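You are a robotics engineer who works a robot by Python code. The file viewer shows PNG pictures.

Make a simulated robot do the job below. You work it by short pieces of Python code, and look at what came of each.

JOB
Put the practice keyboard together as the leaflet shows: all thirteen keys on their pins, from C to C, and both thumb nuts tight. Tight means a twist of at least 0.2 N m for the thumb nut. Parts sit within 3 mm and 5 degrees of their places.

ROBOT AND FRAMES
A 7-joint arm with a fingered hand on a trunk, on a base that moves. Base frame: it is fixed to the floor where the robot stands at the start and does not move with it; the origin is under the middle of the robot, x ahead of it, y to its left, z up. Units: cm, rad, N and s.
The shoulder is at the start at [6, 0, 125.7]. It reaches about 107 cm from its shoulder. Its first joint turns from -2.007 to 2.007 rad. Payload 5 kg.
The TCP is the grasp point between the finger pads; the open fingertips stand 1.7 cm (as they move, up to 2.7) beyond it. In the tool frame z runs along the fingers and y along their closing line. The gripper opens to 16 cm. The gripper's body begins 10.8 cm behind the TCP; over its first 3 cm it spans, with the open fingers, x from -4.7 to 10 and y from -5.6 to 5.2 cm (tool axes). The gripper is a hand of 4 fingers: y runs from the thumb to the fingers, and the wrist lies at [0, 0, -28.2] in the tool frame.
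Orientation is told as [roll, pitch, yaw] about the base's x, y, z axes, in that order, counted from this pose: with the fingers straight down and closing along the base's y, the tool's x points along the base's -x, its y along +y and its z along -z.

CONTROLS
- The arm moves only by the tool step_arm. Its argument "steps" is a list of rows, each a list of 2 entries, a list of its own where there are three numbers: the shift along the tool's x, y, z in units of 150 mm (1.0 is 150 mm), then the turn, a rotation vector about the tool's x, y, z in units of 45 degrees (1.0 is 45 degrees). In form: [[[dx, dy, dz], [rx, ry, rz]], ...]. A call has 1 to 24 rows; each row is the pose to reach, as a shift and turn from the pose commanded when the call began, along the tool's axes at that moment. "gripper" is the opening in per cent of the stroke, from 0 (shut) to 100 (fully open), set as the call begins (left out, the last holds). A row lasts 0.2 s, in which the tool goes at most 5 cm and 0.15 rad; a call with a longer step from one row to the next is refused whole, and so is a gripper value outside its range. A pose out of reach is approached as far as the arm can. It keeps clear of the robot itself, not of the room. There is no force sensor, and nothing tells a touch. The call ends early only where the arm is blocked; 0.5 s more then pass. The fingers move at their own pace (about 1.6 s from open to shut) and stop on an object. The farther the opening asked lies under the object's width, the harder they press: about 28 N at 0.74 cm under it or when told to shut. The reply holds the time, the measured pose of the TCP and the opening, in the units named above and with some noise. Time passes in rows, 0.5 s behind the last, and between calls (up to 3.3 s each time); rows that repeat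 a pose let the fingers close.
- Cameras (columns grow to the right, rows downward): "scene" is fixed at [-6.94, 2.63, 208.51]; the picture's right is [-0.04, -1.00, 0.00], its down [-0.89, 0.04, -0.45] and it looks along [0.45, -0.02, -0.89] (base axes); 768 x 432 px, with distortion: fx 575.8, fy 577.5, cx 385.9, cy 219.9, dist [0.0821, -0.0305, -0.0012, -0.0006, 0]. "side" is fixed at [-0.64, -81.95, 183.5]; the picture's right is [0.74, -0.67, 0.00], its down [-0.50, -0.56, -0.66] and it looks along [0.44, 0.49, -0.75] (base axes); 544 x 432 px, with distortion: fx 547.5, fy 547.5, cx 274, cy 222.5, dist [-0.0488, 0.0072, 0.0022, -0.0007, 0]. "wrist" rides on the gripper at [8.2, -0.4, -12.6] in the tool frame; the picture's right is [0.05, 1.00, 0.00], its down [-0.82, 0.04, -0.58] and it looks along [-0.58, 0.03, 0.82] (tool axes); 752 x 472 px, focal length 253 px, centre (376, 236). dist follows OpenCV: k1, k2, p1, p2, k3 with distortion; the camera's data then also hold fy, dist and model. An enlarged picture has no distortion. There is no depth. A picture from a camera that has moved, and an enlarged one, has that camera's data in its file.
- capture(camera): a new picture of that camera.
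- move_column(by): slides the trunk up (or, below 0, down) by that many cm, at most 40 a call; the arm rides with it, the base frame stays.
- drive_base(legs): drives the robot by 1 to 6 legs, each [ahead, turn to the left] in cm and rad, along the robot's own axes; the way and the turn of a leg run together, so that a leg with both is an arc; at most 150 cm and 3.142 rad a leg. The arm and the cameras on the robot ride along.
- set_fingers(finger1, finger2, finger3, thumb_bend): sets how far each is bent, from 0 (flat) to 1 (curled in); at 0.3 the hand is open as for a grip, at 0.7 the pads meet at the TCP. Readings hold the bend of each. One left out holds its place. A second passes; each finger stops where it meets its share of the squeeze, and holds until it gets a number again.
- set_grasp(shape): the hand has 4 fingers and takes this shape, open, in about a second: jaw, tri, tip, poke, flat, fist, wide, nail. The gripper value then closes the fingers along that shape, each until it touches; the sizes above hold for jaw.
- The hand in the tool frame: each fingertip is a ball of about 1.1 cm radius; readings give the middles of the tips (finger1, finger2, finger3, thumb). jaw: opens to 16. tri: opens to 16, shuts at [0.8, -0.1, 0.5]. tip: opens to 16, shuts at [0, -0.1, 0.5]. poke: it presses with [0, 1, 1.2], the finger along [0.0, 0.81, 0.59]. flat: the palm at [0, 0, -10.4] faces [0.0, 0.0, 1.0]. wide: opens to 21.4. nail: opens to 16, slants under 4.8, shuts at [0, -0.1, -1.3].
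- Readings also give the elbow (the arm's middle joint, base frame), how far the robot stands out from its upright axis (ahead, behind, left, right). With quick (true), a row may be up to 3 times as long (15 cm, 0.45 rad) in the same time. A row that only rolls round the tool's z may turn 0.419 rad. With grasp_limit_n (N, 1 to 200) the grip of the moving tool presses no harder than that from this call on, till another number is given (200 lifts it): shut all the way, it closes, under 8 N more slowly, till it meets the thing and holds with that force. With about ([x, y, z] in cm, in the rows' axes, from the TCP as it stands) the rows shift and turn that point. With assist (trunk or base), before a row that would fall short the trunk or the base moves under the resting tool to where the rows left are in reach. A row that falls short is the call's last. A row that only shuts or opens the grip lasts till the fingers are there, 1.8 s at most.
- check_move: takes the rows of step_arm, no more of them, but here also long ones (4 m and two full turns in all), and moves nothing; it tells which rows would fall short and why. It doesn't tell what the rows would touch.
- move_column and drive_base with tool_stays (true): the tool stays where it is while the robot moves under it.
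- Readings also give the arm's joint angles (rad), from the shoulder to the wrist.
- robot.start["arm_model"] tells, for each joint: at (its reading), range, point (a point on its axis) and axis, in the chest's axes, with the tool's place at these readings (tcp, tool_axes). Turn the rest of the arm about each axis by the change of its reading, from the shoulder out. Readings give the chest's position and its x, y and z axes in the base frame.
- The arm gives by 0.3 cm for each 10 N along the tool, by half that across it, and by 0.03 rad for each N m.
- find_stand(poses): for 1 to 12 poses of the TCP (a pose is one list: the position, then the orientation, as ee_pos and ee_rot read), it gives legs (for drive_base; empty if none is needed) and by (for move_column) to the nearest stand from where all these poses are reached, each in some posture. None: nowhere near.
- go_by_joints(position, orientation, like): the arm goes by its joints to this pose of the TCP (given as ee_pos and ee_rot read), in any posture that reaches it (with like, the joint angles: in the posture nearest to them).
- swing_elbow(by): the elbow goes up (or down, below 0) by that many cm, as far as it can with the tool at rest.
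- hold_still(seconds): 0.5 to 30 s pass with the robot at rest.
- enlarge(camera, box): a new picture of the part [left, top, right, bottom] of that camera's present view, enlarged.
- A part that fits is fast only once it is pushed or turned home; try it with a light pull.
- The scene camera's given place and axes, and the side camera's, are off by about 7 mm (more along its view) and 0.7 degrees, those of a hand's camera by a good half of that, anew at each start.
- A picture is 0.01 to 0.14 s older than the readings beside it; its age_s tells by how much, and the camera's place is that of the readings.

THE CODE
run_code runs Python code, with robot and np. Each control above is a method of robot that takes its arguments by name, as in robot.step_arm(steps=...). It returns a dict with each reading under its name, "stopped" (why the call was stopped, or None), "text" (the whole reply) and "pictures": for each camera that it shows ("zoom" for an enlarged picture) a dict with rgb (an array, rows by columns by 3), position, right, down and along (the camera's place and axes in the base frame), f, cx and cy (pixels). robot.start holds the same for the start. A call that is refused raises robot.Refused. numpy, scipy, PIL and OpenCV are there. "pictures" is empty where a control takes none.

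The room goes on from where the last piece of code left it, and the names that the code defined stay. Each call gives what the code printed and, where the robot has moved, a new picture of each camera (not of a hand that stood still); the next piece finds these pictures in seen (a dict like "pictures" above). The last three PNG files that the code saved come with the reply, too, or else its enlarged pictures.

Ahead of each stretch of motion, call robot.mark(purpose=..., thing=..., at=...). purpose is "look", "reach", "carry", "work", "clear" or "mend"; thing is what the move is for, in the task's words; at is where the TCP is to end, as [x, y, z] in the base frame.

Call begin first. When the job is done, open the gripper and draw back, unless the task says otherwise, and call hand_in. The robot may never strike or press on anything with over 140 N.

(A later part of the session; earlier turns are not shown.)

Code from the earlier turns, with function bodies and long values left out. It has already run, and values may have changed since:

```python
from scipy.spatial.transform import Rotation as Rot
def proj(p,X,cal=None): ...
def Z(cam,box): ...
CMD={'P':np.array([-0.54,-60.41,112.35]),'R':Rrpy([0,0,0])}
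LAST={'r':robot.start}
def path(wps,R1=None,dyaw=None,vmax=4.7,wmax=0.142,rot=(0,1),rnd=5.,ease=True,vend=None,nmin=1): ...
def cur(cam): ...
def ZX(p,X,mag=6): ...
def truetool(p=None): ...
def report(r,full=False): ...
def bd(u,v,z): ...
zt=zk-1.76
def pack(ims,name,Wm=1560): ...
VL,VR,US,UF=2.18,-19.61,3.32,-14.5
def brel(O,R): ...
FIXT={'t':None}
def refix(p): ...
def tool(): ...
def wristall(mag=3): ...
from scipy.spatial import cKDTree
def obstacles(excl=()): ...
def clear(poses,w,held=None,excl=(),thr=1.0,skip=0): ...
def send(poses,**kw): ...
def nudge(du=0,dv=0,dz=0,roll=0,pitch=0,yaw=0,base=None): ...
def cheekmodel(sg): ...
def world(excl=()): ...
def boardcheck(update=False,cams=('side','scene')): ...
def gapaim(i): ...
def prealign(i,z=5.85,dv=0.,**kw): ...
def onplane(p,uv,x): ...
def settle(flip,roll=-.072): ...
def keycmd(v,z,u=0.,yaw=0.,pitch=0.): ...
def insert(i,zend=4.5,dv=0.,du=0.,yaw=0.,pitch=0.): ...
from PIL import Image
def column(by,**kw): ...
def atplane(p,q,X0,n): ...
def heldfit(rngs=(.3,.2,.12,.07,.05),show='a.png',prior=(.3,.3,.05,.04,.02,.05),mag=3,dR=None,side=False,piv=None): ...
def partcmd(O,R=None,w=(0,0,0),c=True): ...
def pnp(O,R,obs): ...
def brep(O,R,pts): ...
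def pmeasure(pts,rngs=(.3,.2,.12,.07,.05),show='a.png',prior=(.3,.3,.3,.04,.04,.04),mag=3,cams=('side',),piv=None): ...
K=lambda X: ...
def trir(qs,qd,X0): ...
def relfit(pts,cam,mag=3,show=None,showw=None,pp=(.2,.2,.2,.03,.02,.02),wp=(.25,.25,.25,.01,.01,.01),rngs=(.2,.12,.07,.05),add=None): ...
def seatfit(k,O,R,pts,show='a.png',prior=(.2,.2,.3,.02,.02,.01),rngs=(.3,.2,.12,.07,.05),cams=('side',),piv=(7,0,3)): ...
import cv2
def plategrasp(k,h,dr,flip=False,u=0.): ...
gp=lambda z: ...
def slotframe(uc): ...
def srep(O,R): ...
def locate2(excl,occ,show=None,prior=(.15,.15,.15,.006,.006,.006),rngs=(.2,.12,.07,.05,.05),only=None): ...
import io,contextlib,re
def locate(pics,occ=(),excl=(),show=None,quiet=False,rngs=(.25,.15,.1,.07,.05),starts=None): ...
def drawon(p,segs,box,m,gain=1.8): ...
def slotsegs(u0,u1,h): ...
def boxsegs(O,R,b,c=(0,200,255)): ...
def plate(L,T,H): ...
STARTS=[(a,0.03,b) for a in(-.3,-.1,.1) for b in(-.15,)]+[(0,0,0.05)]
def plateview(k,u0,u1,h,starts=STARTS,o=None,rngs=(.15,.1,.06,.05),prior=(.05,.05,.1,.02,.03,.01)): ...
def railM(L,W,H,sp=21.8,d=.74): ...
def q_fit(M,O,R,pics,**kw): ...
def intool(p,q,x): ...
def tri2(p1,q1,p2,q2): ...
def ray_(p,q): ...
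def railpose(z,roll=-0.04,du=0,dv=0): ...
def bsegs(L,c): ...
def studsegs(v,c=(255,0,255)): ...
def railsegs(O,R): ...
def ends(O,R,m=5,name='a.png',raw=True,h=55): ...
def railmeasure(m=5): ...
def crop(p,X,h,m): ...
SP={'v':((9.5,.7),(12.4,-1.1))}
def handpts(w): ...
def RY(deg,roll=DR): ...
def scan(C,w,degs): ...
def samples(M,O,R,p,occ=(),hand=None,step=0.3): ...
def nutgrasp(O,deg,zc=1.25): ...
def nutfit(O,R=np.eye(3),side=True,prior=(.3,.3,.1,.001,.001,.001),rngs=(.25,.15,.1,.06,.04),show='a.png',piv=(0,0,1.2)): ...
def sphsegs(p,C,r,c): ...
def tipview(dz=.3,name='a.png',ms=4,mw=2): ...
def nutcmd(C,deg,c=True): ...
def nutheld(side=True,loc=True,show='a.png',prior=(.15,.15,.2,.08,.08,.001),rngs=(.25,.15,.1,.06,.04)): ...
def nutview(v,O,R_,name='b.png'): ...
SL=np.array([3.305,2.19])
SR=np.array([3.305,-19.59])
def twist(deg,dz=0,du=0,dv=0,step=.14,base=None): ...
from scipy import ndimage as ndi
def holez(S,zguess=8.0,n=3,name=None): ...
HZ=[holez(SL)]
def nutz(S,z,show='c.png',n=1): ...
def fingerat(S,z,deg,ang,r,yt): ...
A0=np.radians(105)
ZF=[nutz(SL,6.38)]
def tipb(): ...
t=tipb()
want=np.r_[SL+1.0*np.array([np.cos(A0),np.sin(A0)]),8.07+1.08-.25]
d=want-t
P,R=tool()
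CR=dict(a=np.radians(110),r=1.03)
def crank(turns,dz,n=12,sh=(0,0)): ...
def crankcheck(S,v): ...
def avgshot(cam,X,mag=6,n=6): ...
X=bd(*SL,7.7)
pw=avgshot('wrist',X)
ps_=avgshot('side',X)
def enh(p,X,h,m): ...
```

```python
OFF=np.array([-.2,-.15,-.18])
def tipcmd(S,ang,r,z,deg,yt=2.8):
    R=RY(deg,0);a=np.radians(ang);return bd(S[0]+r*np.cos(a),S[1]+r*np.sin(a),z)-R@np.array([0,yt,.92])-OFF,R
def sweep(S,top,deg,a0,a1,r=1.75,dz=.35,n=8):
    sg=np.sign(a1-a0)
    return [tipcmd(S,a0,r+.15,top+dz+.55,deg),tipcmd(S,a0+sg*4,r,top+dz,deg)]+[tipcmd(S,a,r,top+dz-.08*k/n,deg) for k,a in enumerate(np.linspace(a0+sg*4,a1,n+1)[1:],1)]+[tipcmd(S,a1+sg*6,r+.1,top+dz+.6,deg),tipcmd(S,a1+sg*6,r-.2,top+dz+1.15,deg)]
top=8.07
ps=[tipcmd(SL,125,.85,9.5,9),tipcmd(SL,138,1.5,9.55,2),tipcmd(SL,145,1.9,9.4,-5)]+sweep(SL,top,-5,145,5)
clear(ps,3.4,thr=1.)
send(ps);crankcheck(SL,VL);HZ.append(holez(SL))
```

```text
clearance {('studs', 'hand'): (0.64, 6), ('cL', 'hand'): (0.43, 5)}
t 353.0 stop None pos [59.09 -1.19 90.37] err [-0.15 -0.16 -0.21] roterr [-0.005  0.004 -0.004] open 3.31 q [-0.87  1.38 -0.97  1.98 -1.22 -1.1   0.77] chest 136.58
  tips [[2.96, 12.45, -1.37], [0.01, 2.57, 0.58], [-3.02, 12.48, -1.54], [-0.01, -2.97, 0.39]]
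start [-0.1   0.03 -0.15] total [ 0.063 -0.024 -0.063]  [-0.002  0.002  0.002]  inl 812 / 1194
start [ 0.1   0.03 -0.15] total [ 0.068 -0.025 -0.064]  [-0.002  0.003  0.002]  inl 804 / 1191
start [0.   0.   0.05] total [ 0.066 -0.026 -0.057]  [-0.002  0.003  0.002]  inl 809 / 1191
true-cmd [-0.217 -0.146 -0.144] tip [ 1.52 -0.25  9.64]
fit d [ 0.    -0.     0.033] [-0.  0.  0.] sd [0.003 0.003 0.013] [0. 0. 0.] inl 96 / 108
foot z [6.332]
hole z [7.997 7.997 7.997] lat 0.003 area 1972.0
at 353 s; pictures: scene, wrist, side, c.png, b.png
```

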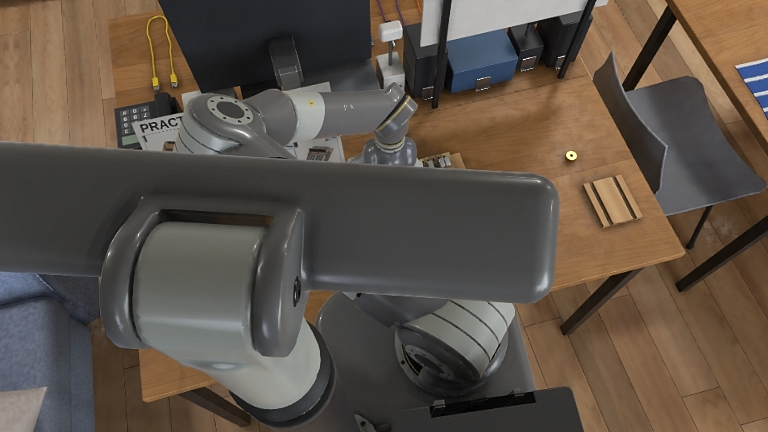

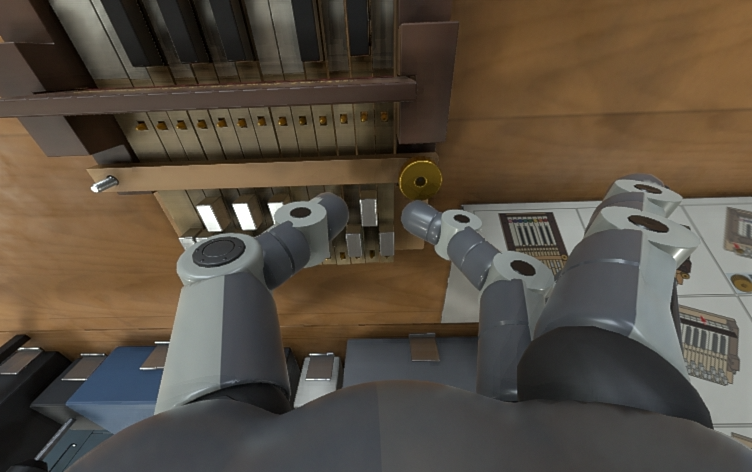

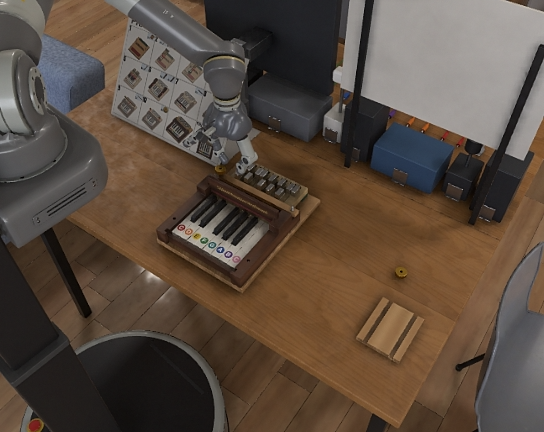

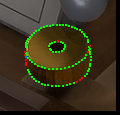

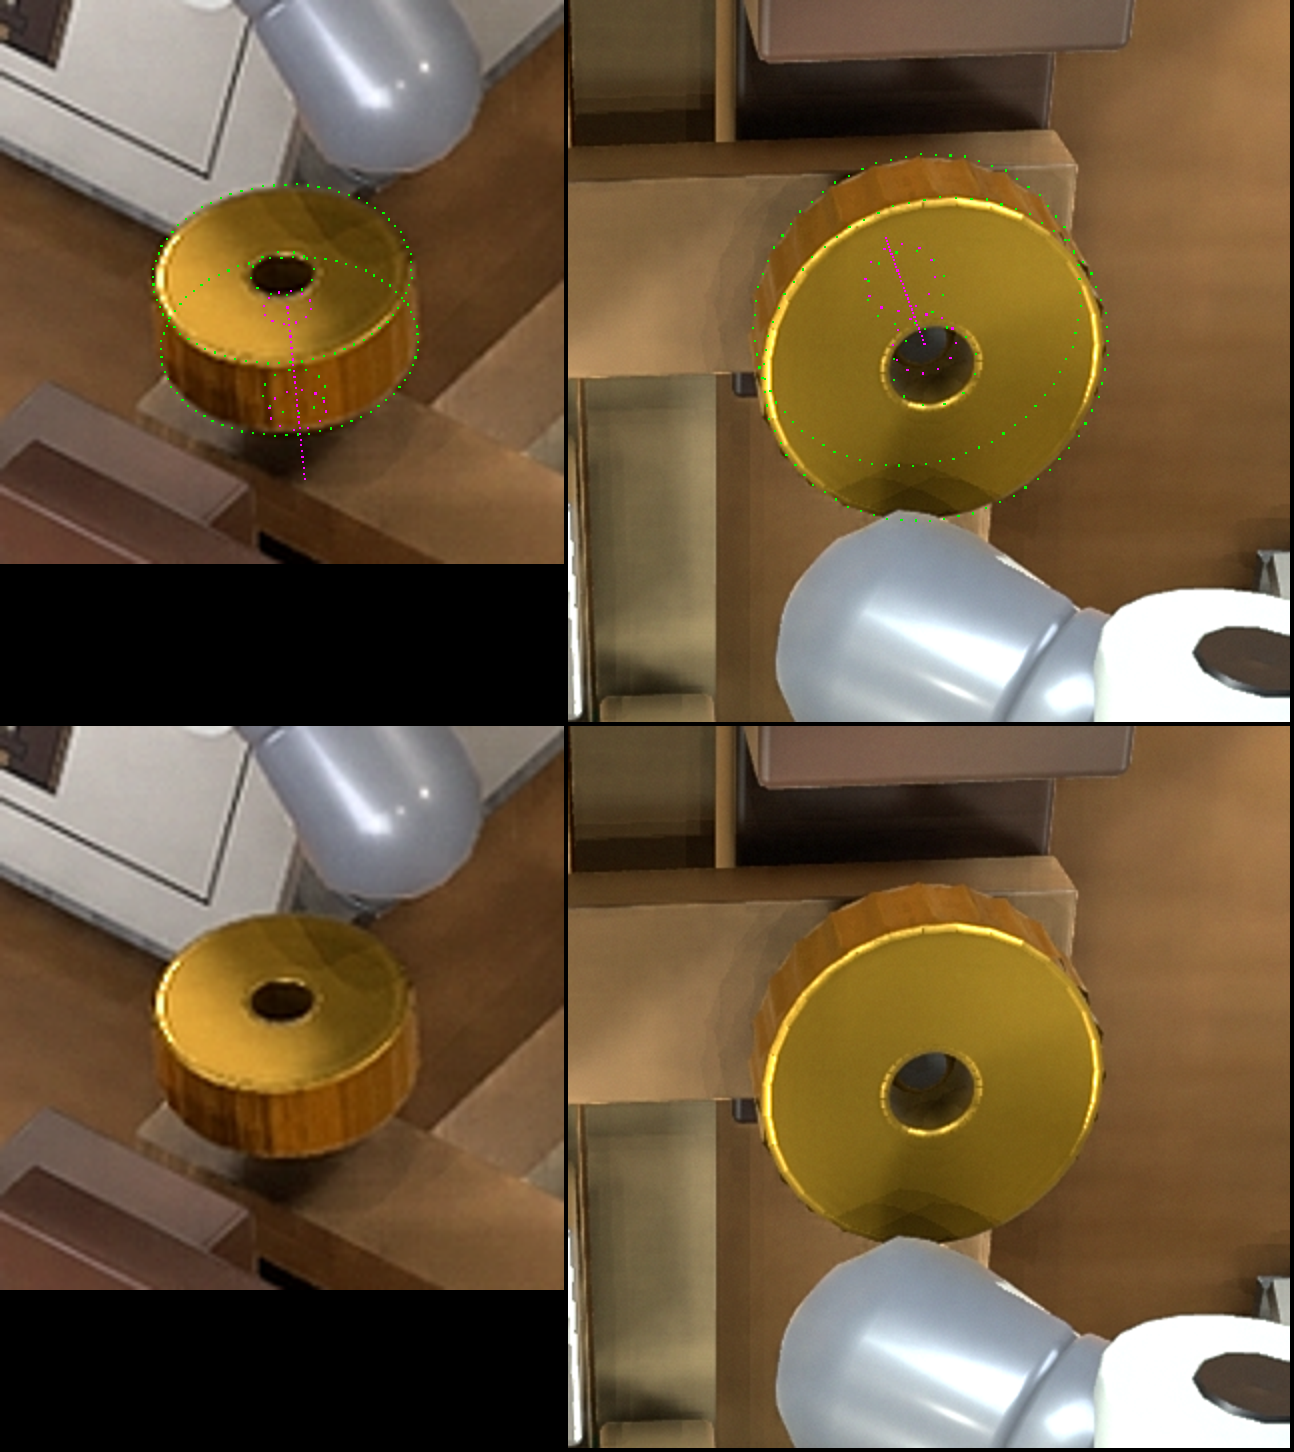

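```python
AB=np.array([.6,-.15,0.])
def pinchpose(S,z,deg,ab=None,off=True):
    ab=AB if ab is None else ab;R=RY(deg,0);return bd(*S,z)-R@ab-(OFF if off else 0),R
D=obstacles(());names=np.concatenate([[k]*len(v) for k,v in D.items()]);tr=cKDTree(np.vstack(list(D.values())))
def scan2(S,z,w,degs,ab):
    h=handpts(w);out=[]
    for a in degs:
        P,R=pinchpose(S,z,a,ab,False);d,j=tr.query(P+h[:,:3]@R.T);d=d-h[:,3]
        ok=~np.isin(names[j],['rail','studs']);m=np.argmin(np.where(ok,d,9));out.append(f"{a}:{d[m]:.1f}{names[j[m]][:2]}")
    return ' '.join(out)
for x0 in(.6,.8):
  ab=np.array([x0,-.15,0])
  for z in(8.3,8.1):
    for w in(2.3,3.3):
        print(x0,z,w,'L',scan2(SL,z,w,[-40,-35,-30,-25,0,20,30,40,45,50,55],ab))
print()
for w in(2.3,3.3): print(w,'R',scan2(SR,8.1,w,[120,125,130,135,140,150,160,180,210,220,225,230,235],np.array([-.6,-.15,0])))
```

```text
0.6 8.3 2.3 L -40:-0.8le -35:-0.3le -30:0.3le -25:0.9cL 0:2.0k2 20:0.8k2 30:0.8cL 40:0.3cL 45:0.1cL 50:-0.1cL 55:-0.3cL
0.6 8.3 3.3 L -40:-0.8le -35:-0.3le -30:0.3le -25:1.1le 0:2.0k2 20:0.2k2 30:0.3k2 40:0.4cL 45:0.2cL 50:-0.1cL 55:-0.3cL
0.6 8.1 2.3 L -40:-0.8le -35:-0.4le -30:0.2le -25:1.0le 0:1.9k2 20:0.6k2 30:0.7k2 40:0.3cL 45:0.1cL 50:-0.1cL 55:-0.3cL
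0.6 8.1 3.3 L -40:-0.8le -35:-0.4le -30:0.2le -25:1.0le 0:1.8k2 20:0.0k2 30:0.1k2 40:0.4k2 45:0.2cL 50:-0.1cL 55:-0.3cL
0.8 8.3 2.3 L -40:-1.0le -35:-0.4le -30:0.2le -25:0.9le 0:1.4k2 20:0.5k2 30:0.9k2 40:0.5cL 45:0.3cL 50:0.1cL 55:-0.1cL
0.8 8.3 3.3 L -40:-1.0le -35:-0.4le -30:0.2le -25:0.9le 0:1.4k2 20:0.2k2 30:0.3k2 40:0.6cL 45:0.3cL 50:0.1cL 55:-0.1cL
0.8 8.1 2.3 L -40:-0.9le -35:-0.6le -30:0.1le -25:0.8le 0:1.3k2 20:0.6k2 30:0.8k2 40:0.6cL 45:0.3cL 50:0.1cL 55:-0.1cL
0.8 8.1 3.3 L -40:-0.9le -35:-0.6le -30:0.1le -25:0.8le 0:1.2k2 20:0.0k2 30:0.2k2 40:0.5k2 45:0.4cL 50:0.1cL 55:-0.1cL

2.3 R 120:-0.5cR 125:-0.3cR 130:-0.1cR 135:0.2cR 140:0.4cR 150:0.9cR 160:1.6cR 180:3.7k4 210:0.7cR 220:0.3cR 225:0.1cR 230:-0.1cR 235:-0.3cR
3.3 R 120:-0.5cR 125:-0.3cR 130:-0.1cR 135:0.2cR 140:0.4cR 150:1.0cR 160:1.5cR 180:3.1k4 210:1.1cR 220:0.4cR 225:0.0cR 230:-0.2cR 235:-0.4cR
at 353 s; pictures: none, as the robot has not moved
```

```python
OFF=np.array([-.21,-.15,-.15])
Pt,Rt=pinchpose(SL,8.3,42)
ps=path([np.r_[Pt[:2],zt+10.4],Pt],Rt,rot=(0,.7),rnd=.6,vmax=1.5);clear(ps,3.3,thr=.6)
h=handpts(3.3);print(min(np.min(np.hypot(np.maximum(np.linalg.norm((P+h[:,:3]@R.T-bd(*SL,0))[:,:2],axis=1)-1.37,0),np.maximum((P+h[:,:3]@R.T)[:,2]-zt-8.05,0))-h[:,3]) for P,R in [(p+OFF,r) for p,r in ps]))
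send(ps)
def pinchcheck(S,v,view=True,hole=True):
    FIXT['t']=None;b=io.StringIO()
    with contextlib.redirect_stdout(b): locate(wristall(),starts=STARTS[1:])
    P,R=tool();print('inl',max(int(x) for x in re.findall(r'inl (\d+)',b.getvalue())),'true-cmd',(P-CMD['P']).round(3),'axis in tool',(R.T@(bd(*S,ZF[-1]+1.72)-P)).round(2),'yaw err',Rot.from_matrix(R@CMD['R'].T).as_rotvec().round(4))
    ZF.append(nutz(S,ZF[-1]-.02))
    if hole: HZ.append(holez(S,ZF[-1]+1.66,n=1))
    if view: nutview(v,bd(*S,ZF[-1]),np.eye(3))
pinchcheck(SL,VL)
```

```text
clearance {('cL', 'hand'): (0.51, 7)}
0.2044414459963
t 354.9 stop None pos [57.44  1.83 88.12] err [-0.12 -0.16 -0.24] roterr [-0.005  0.002 -0.005] open 3.37 q [-0.98  1.48 -0.99  1.99 -1.09 -1.18  0.02] chest 136.6
  tips [[2.96, 12.45, -1.37], [0.0, 2.83, 0.67], [-3.02, 12.48, -1.54], [-0.01, -2.97, 0.39]]
inl 544 true-cmd [-0.154 -0.183 -0.212] axis in tool [ 0.6  -0.09  0.19] yaw err [-0.003 -0.001 -0.006]
fit d [-0.     0.     0.024] [-0.  0.  0.] sd [0.003 0.003 0.012] [0. 0. 0.] inl 103 / 108
foot z [6.336]
hole z [8.004] lat 0.006 area 2149.0
at 355 s; pictures: scene, wrist, side, c.png, b.png
```

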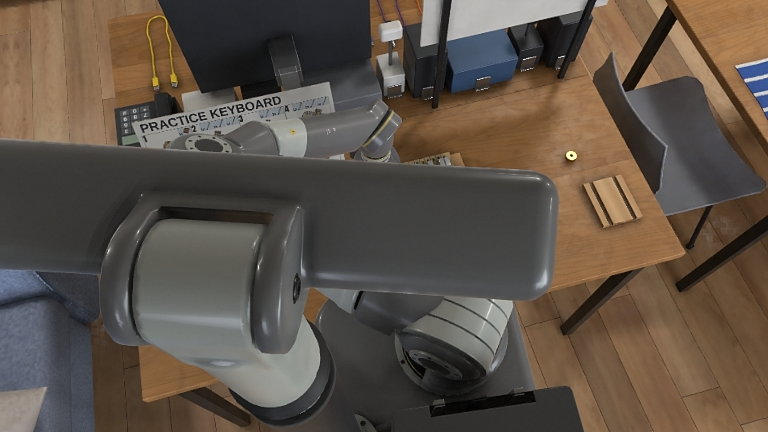

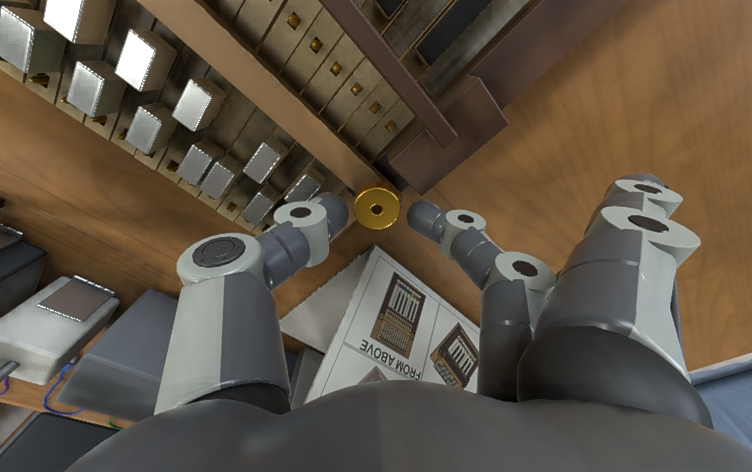

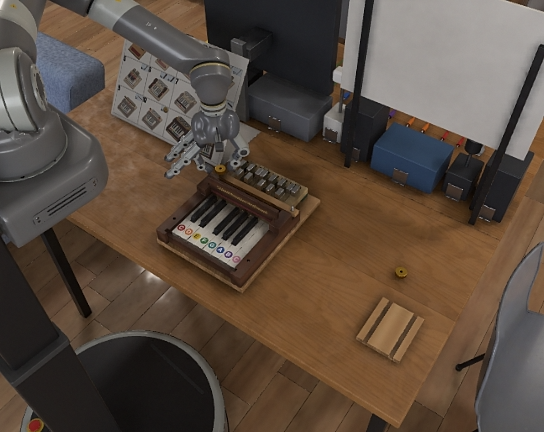

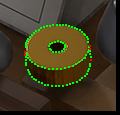

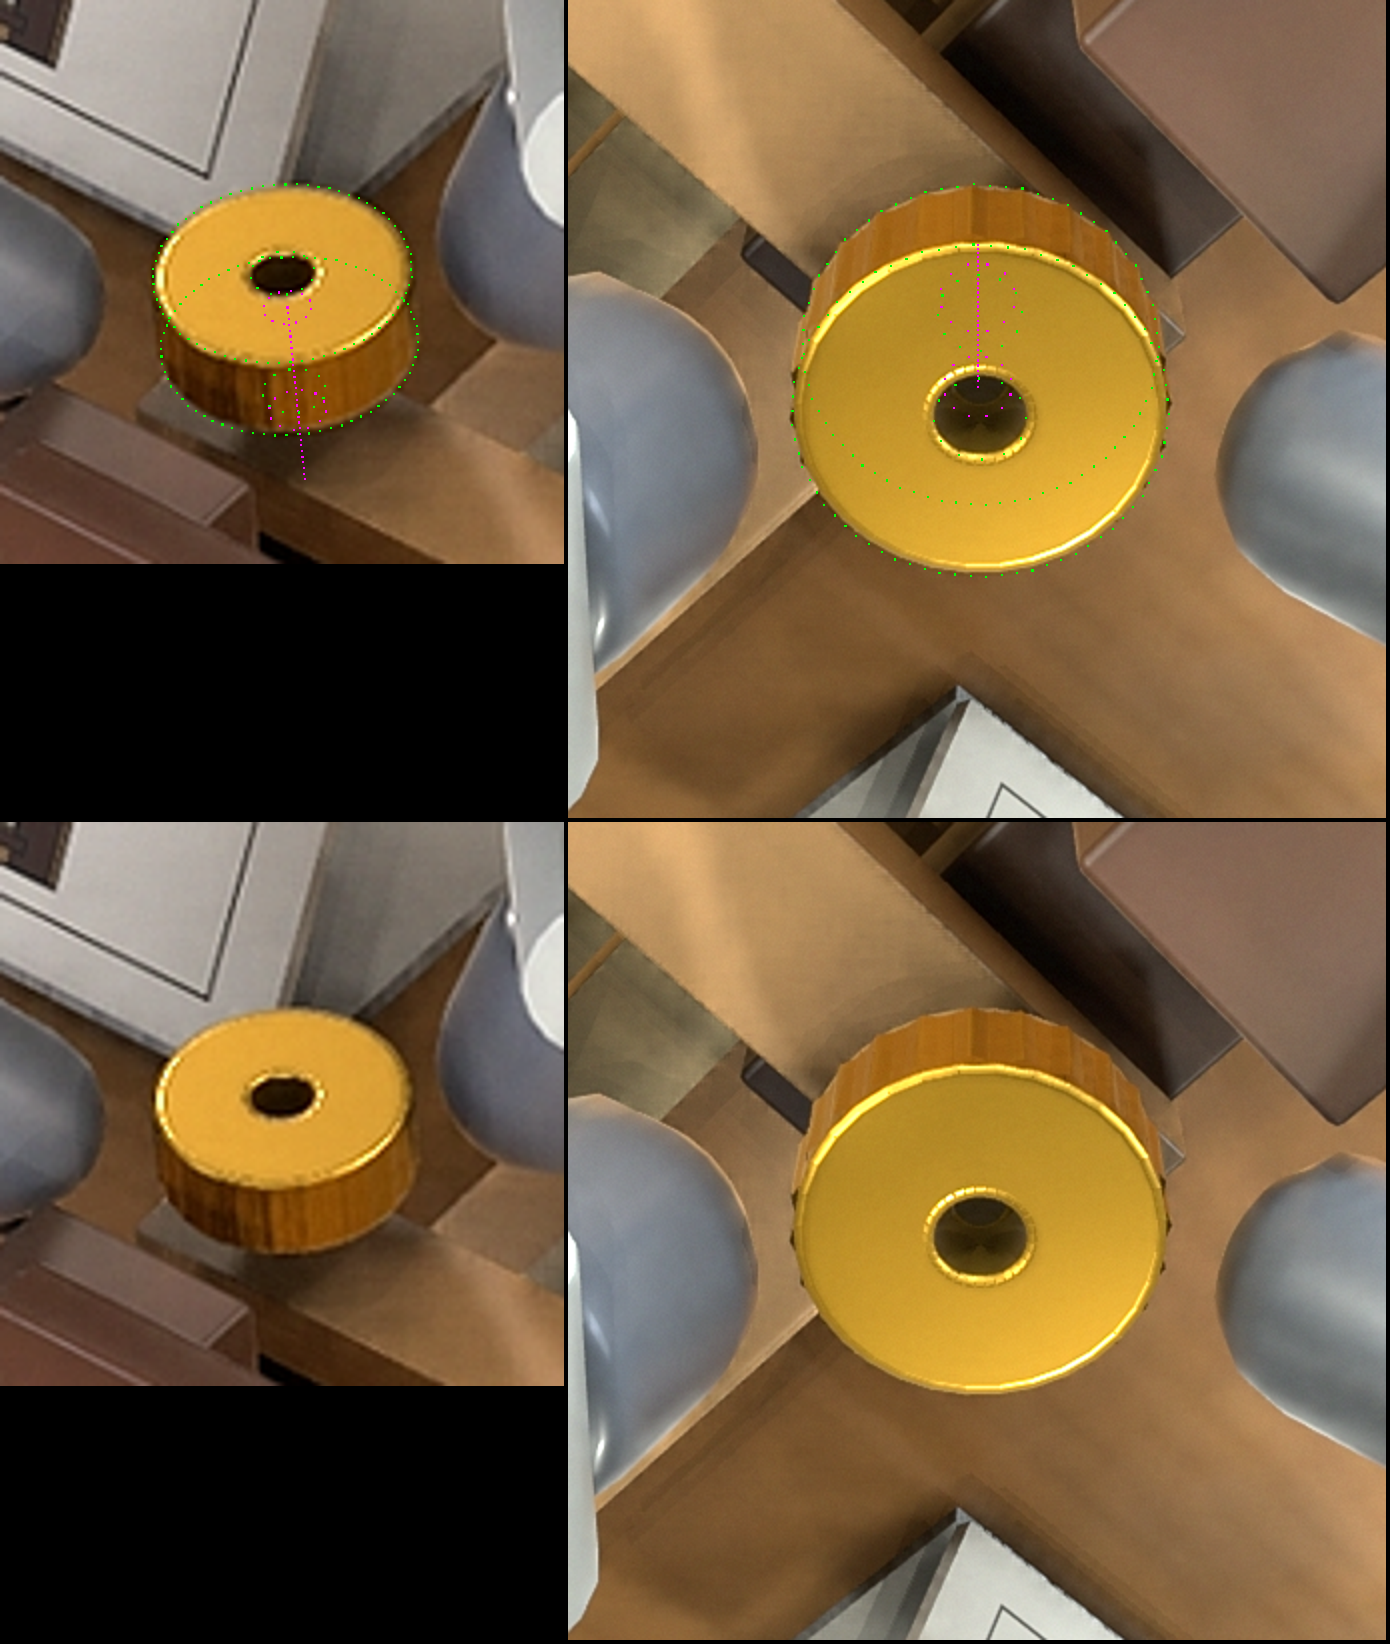

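```python
def roll(deg,n,gripper,ab=None,lim=None,first=True,quiet=True):
    ab=AB if ab is None else ab
    fr=np.arange(1,n+1)/n;steps=([[[0,0,0],[0,0,0]]] if first else [])+[[[0,0,0],[0,0,float(deg*f/45)]] for f in fr]
    kw={} if lim is None else dict(grasp_limit_n=lim)
    r=robot.step_arm(steps=steps,gripper=gripper,about=[float(x) for x in ab],**kw)
    C=CMD['P']+CMD['R']@ab;CMD['R']=CMD['R']@Rot.from_euler('z',deg,degrees=True).as_matrix();CMD['P']=C-CMD['R']@ab
    if quiet:
        with contextlib.redirect_stdout(io.StringIO()): report(r)
        P,R=truetool();print('t',r['time'],'open',r['opening'],'err',(P-CMD['P']).round(2),'yaw',Rot.from_matrix(R@CMD['R'].T).as_rotvec()[2].round(4),r['fingertips'][1],r['fingertips'][3],'chest',r['chest position'][2])
    else: report(r)
    if r['stopped']: print(r['text']);raise RuntimeError('stopped')
    return r
def nutcrop(m=2,h=125):
    P,R=tool();X=P+R@(AB+[0,0,.7]);p=Z('wrist',[376-47,208-30,376+47,208+29]);a=p['rgb'].astype(float)
    return Image.fromarray((255*(a/255)**.6).astype(np.uint8))
ims=[nutcrop()]
roll(68,5,0,lim=12);ims.append(nutcrop())
roll(-68,4,20);ims.append(nutcrop())
pinchcheck(SL,VL,view=False);pack(ims,'a.png',1600)
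```

```text
t 357.0 open 1.92 err [-0.03 -0.21 -0.26] yaw -0.0092 [-0.07, 1.74, 0.51] [-0.01, -2.29, 0.4] chest 136.99
t 359.3 open 3.08 err [-0.18 -0.22 -0.22] yaw 0.0016 [0.07, 2.59, 0.65] [0.0, -2.86, 0.5] chest 136.79
inl 562 true-cmd [-0.246 -0.116 -0.16 ] axis in tool [ 0.61 -0.2   0.23] yaw err [-0.001  0.002  0.001]
fit d [-0.     0.     0.002] [-0. -0.  0.] sd [0.003 0.003 0.012] [0. 0. 0.] inl 103 / 108
foot z [6.318]
hole z [7.991] lat 0.006 area 2115.0
at 359 s; pictures: scene, wrist, side, c.png, a.png
```

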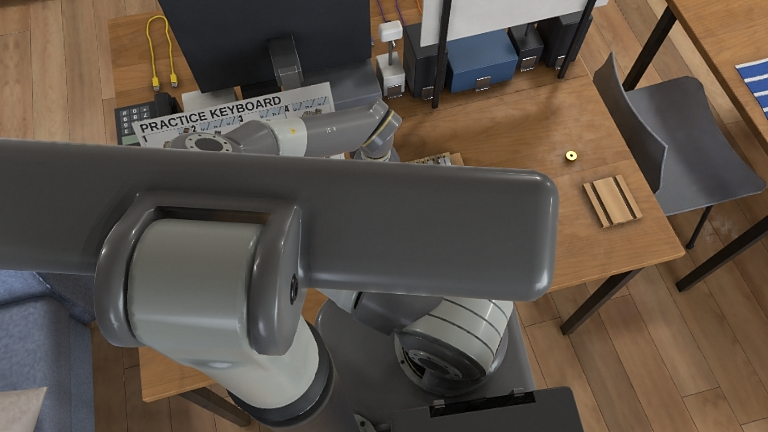

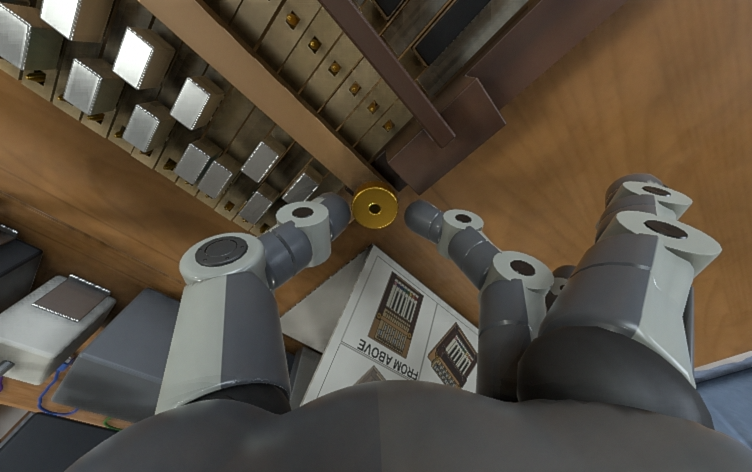

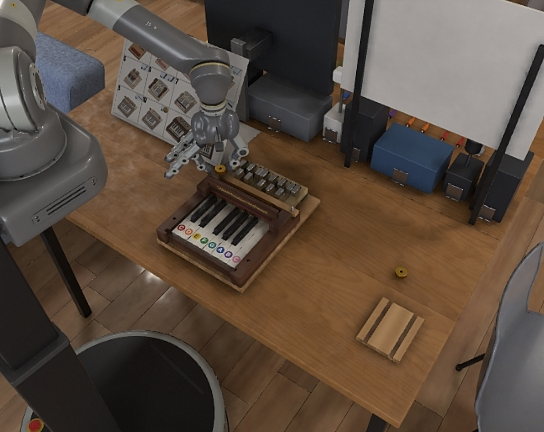

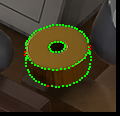

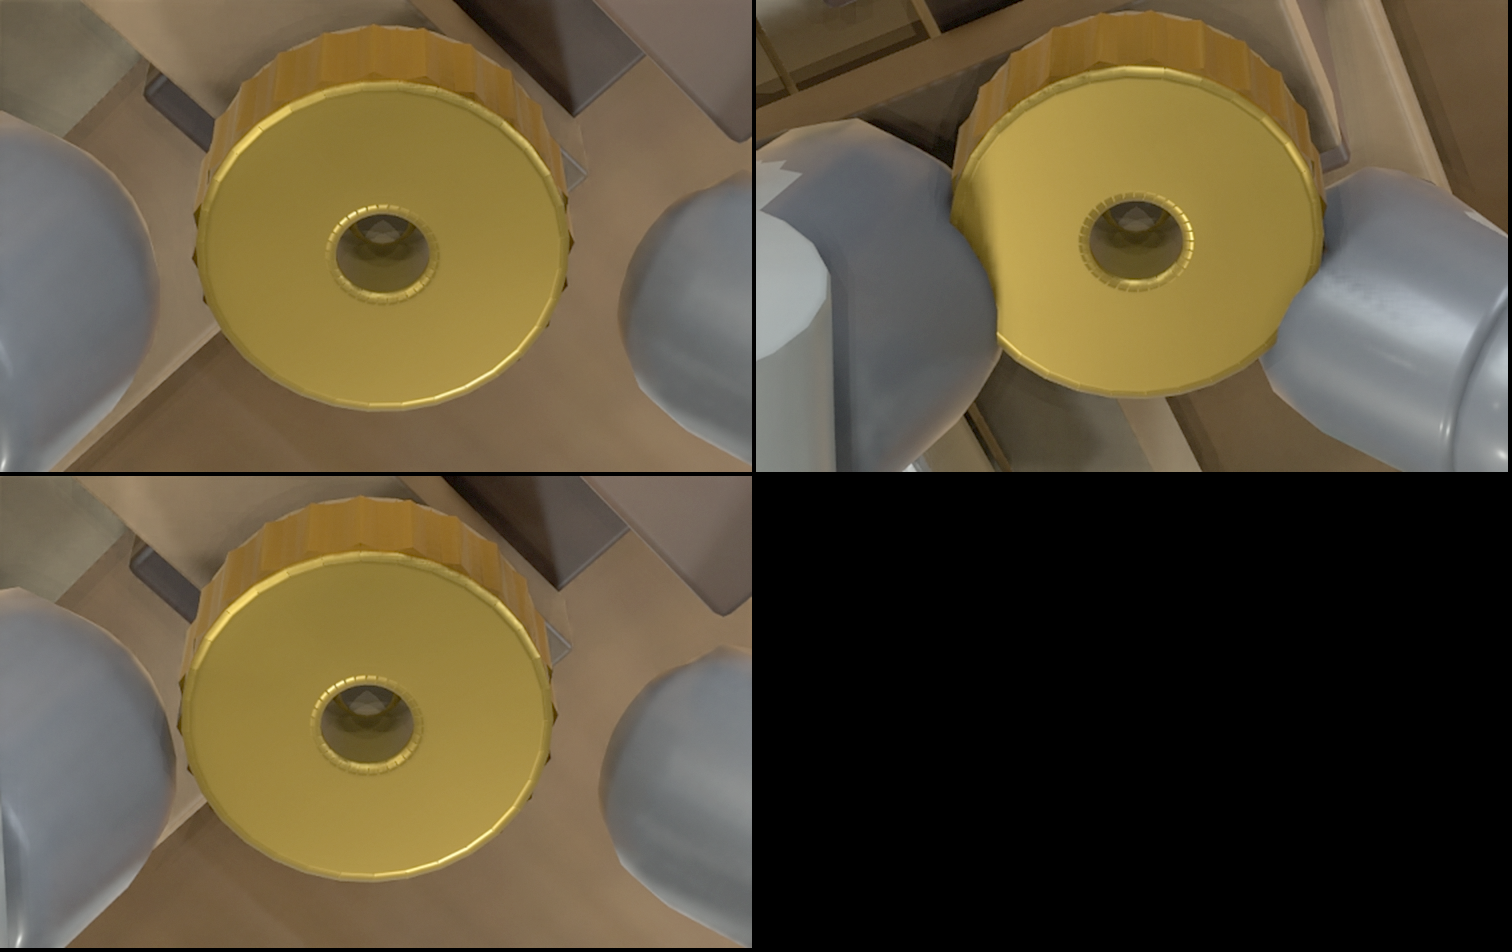

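```python
print(LAST['r']['fingertips'])
SP['v']=((12.4,-1.1),(11.8,-.5))
ABC=np.array([0,-.12,0.])
for z in(9.55,9.25,10.2):
    print(z,'L',scan2(SL,z,1.1,[-40,-35,-30,-25,0,40,60,75,90,105,115,120,125,130,135,140],ABC))
for z in(9.55,9.25):
    print(z,'R',scan2(SR,z,1.1,[30,40,45,50,55,60,90,120,180,240,270,300,315,330,345,360,375,390],ABC))
```

```text
[[3.08, 12.36, -1.55], [0.07, 2.59, 0.65], [-2.94, 12.24, -1.29], [0.0, -2.86, 0.5]]
9.55 L -40:0.2le -35:0.5cL -30:1.0cL -25:1.1cL 0:3.2cL 40:0.5cL 60:0.2cL 75:0.1cL 90:0.1cL 105:0.1cL 115:0.2cL 120:0.2cL 125:0.3cL 130:0.3cL 135:-0.4na 140:-0.9na
9.25 L -40:-0.0le -35:0.3cL -30:0.4cL -25:0.9cL 0:3.0cL 40:0.3cL 60:-0.0cL 75:-0.1cL 90:-0.1cL 105:-0.1cL 115:-0.1cL 120:-0.0cL 125:0.0cL 130:0.1cL 135:-0.4na 140:-0.9na
10.2 L -40:0.5le -35:1.0cL -30:1.5cL -25:1.6cL 0:3.7cL 40:1.0cL 60:0.8cL 75:0.7cL 90:0.7cL 105:0.7na 115:0.8cL 120:0.8cL 125:0.8cL 130:0.7na 135:-0.0na 140:-0.3na
9.55 R 30:0.3na 40:-1.0na 45:-0.4na 50:0.4cR 55:0.3cR 60:0.3cR 90:0.1cR 120:0.3cR 180:3.2cR 240:0.3cR 270:0.1cR 300:0.3cR 315:0.4cR 330:1.0cR 345:1.8cR 360:0.7na 375:-0.7na 390:0.3na
9.25 R 30:0.1na 40:-0.9na 45:-0.4na 50:0.2cR 55:0.1cR 60:0.0cR 90:-0.1cR 120:0.0cR 180:3.0cR 240:0.0cR 270:-0.1cR 300:0.0cR 315:0.2cR 330:0.8cR 345:1.6cR 360:0.7na 375:-0.7na 390:0.1na
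at 359 s; pictures: none, as the robot has not moved
```

```python
top=ZF[-1]+1.72
P1,R1=pinchpose(SL,top+2.5,46,ABC)
send(path([CMD['P']+[0,0,1.7],P1],R1,rot=(.5,1),rnd=.5))
AB_=AB.copy()
r=roll(-76,4,7,ab=ABC,first=False)
pinchcheck(SL,VL,view=True,hole=False);tipview(dz=.15,name='a.png')
```

```text
t 360.0 stop None pos [56.93  1.31 90.33] err [-0.31 -0.17 -0.27] roterr [-0.001  0.002 -0.007] open 3.08 q [-0.99  1.44 -1.02  2.03 -1.11 -1.2  -0.06] chest 136.79
  tips [[3.08, 12.36, -1.55], [0.07, 2.59, 0.65], [-2.94, 12.24, -1.29], [0.0, -2.86, 0.5]]
t 361.3 open 1.02 err [-0.15 -0.08 -0.21] yaw -0.0024 [0.01, 0.84, 0.39] [-0.06, -1.31, 0.17] chest 136.98
inl 673 true-cmd [-0.155 -0.162 -0.16 ] axis in tool [-0.04 -0.1   2.49] yaw err [ 0.001  0.005 -0.003]
fit d [0.    0.    0.047] [-0.  0. -0.] sd [0.003 0.003 0.035] [0. 0. 0.] inl 11 / 11
foot z [6.345]
at 361 s; pictures: scene, wrist, side, c.png, b.png, a.png
```

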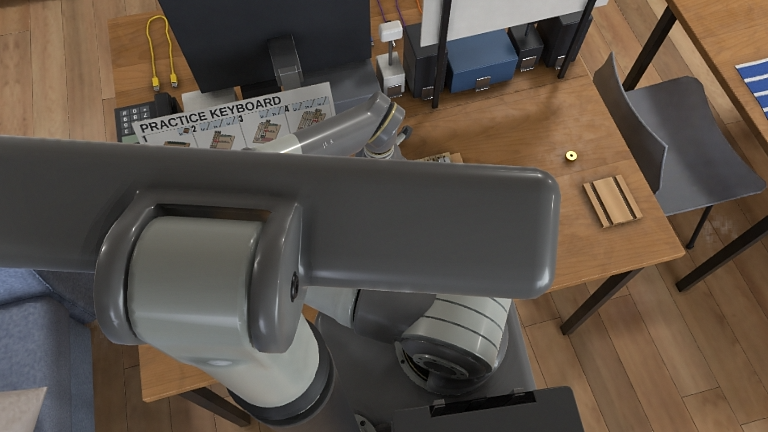

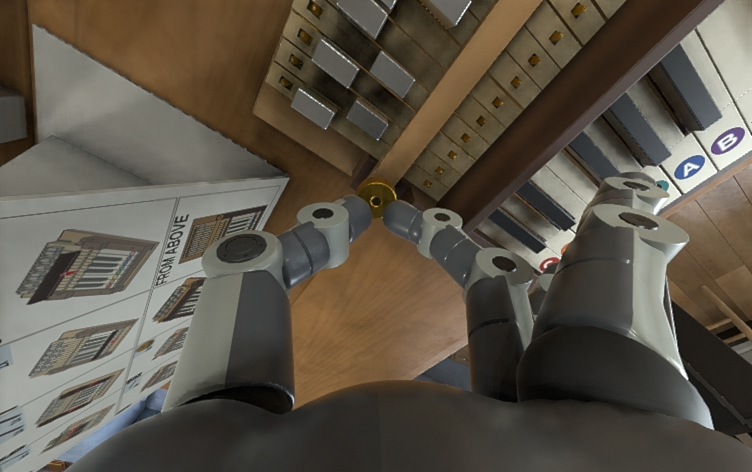

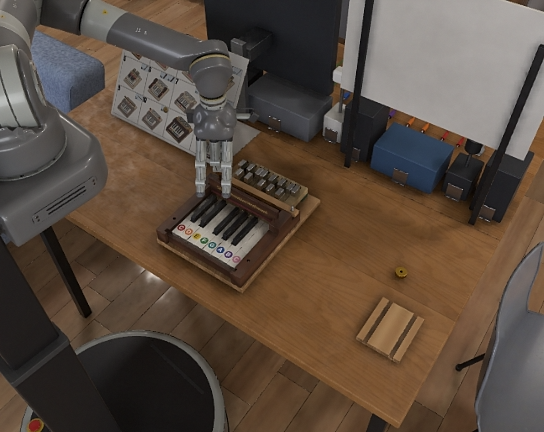

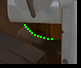

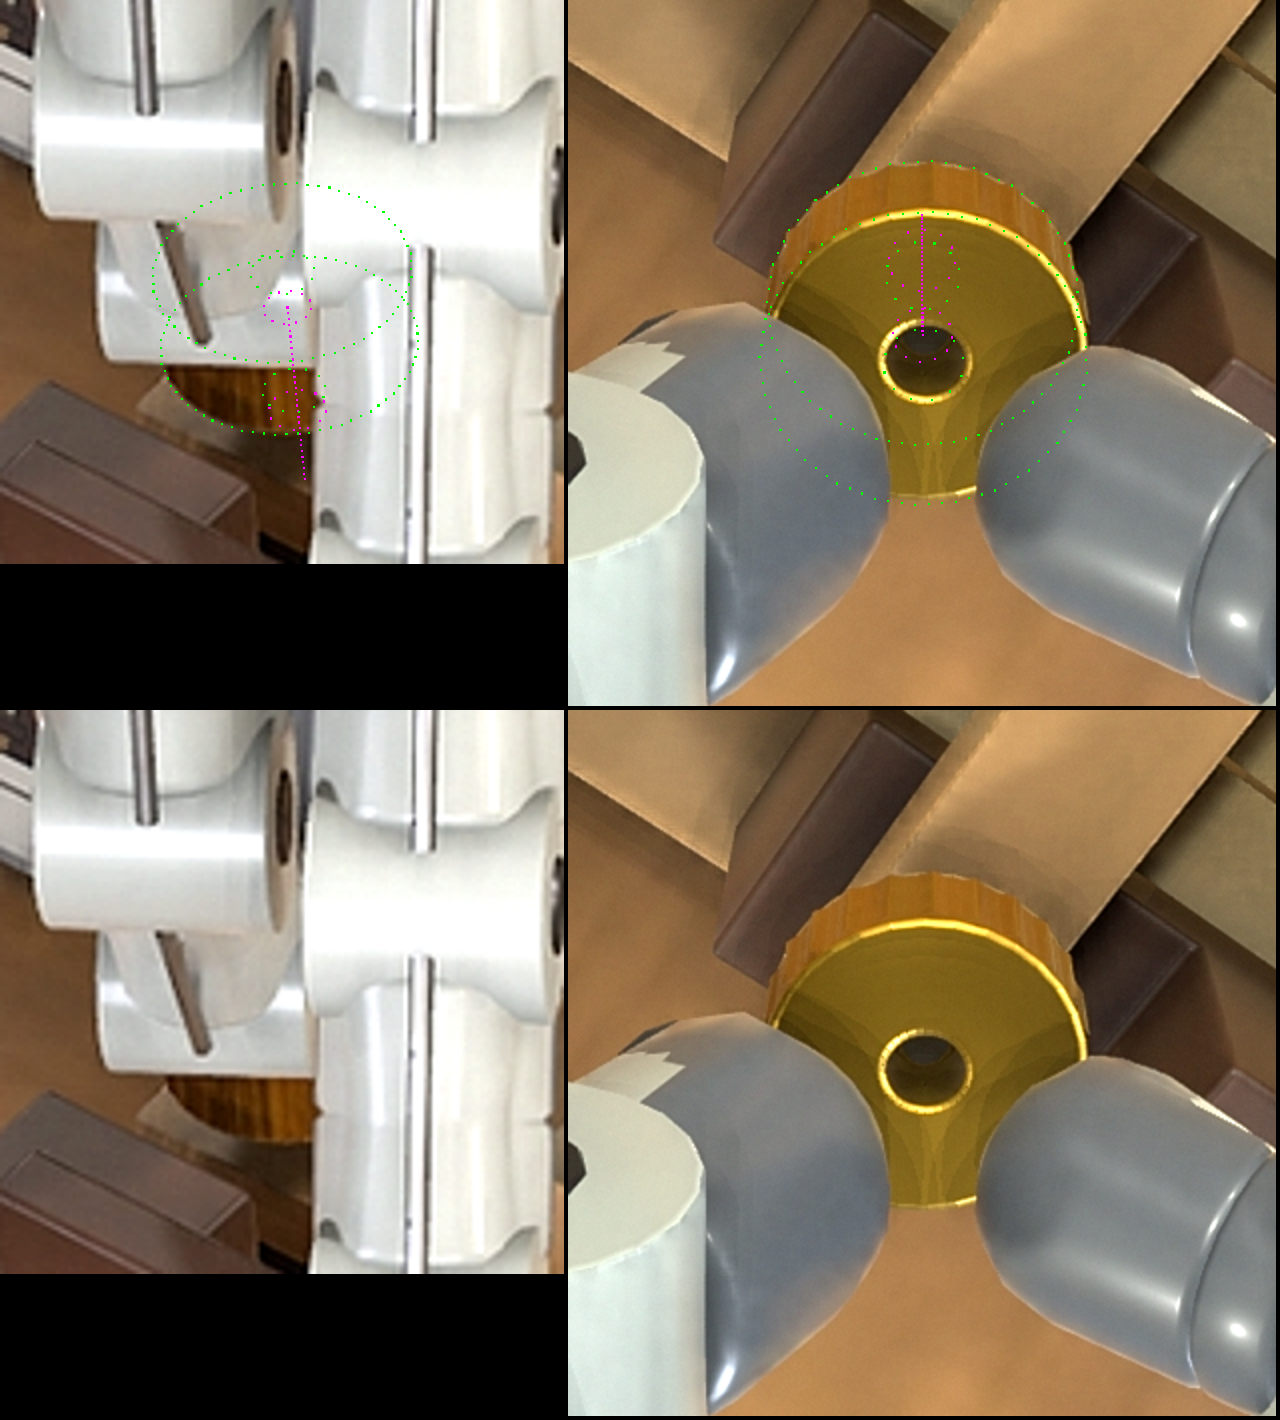

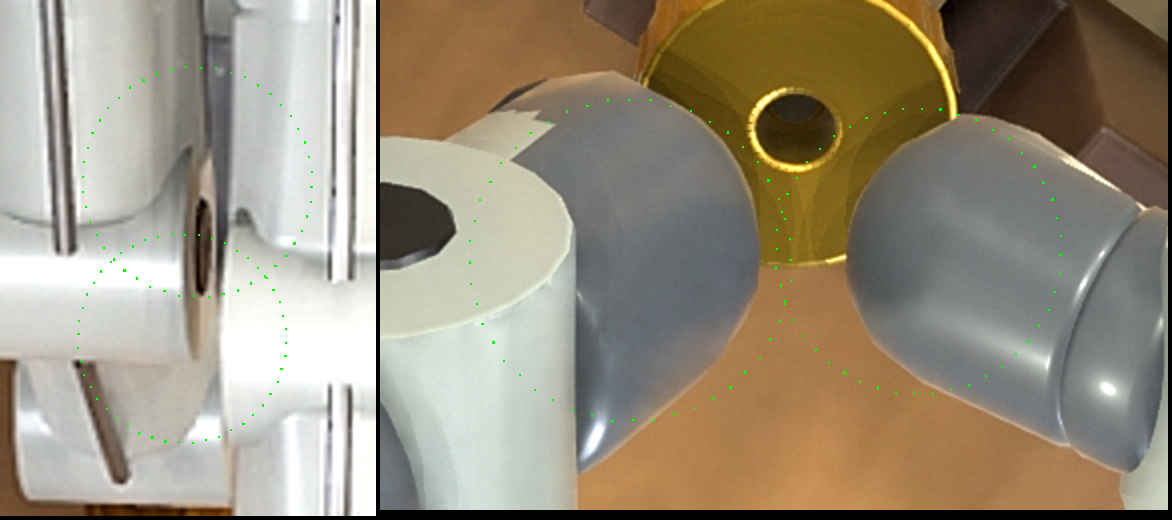

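```python
ZF.pop()
def seq(items,ab,gripper=None,lim=None):
    """rows of (rise in cm, clockwise degrees) from the present command, about the tool point ab"""
    steps=[[[0,0,float(-dz/15)],[0,0,float(d/45)]] for dz,d in items];kw={}
    if gripper is not None: kw['gripper']=gripper
    if lim is not None: kw['grasp_limit_n']=lim
    r=robot.step_arm(steps=steps,about=[float(x) for x in ab],**kw);dz,deg=items[-1]
    C=CMD['P']+CMD['R']@ab-CMD['R'][:,2]*dz;CMD['R']=CMD['R']@Rot.from_euler('z',deg,degrees=True).as_matrix();CMD['P']=C-CMD['R']@ab
    with contextlib.redirect_stdout(io.StringIO()): report(r)
    P,R=truetool();print('t',r['time'],'open',r['opening'],'err',(P-CMD['P']).round(2),'yaw',Rot.from_matrix(R@CMD['R'].T).as_rotvec()[2].round(4),r['fingertips'],'chest',r['chest position'][2],'q7',r['joint angles'][6])
    if r['stopped']: print(r['text']);raise RuntimeError('stopped')
    return r
seq([(-.65,0),(-1.1,0)],ABC);ims=[nutcrop()]
P,R=truetool()
seq([(0,148*k/8) for k in range(1,9)],ABC);ims.append(nutcrop())
pinchcheck(SL,VL,view=True,hole=False);pack(ims,'a.png',1600)
```

```text
t 362.2 open 1.2 err [-0.26 -0.02 -0.08] yaw -0.0064 [[3.04, 12.52, -1.51], [-0.02, 1.48, 0.46], [-2.94, 12.34, -1.5], [-0.03, -1.91, 0.37]] chest 137.01 q7 -1.258
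t 364.3 open 1.23 err [-0.14 -0.12 -0.17] yaw -0.0107 [[3.04, 12.52, -1.51], [-0.03, 1.7, 0.7], [-2.94, 12.34, -1.5], [0.05, -1.95, 0.38]] chest 136.42 q7 1.129
inl 783 true-cmd [-0.125 -0.143 -0.041] axis in tool [ 0.08 -0.14  1.51] yaw err [-0.005  0.001 -0.006]
fit d [ 0.    -0.     0.014] [0. 0. 0.] sd [0.003 0.003 0.026] [0. 0. 0.] inl 33 / 36
foot z [6.312]
at 364 s; pictures: scene, wrist, side, c.png, b.png, a.png
```

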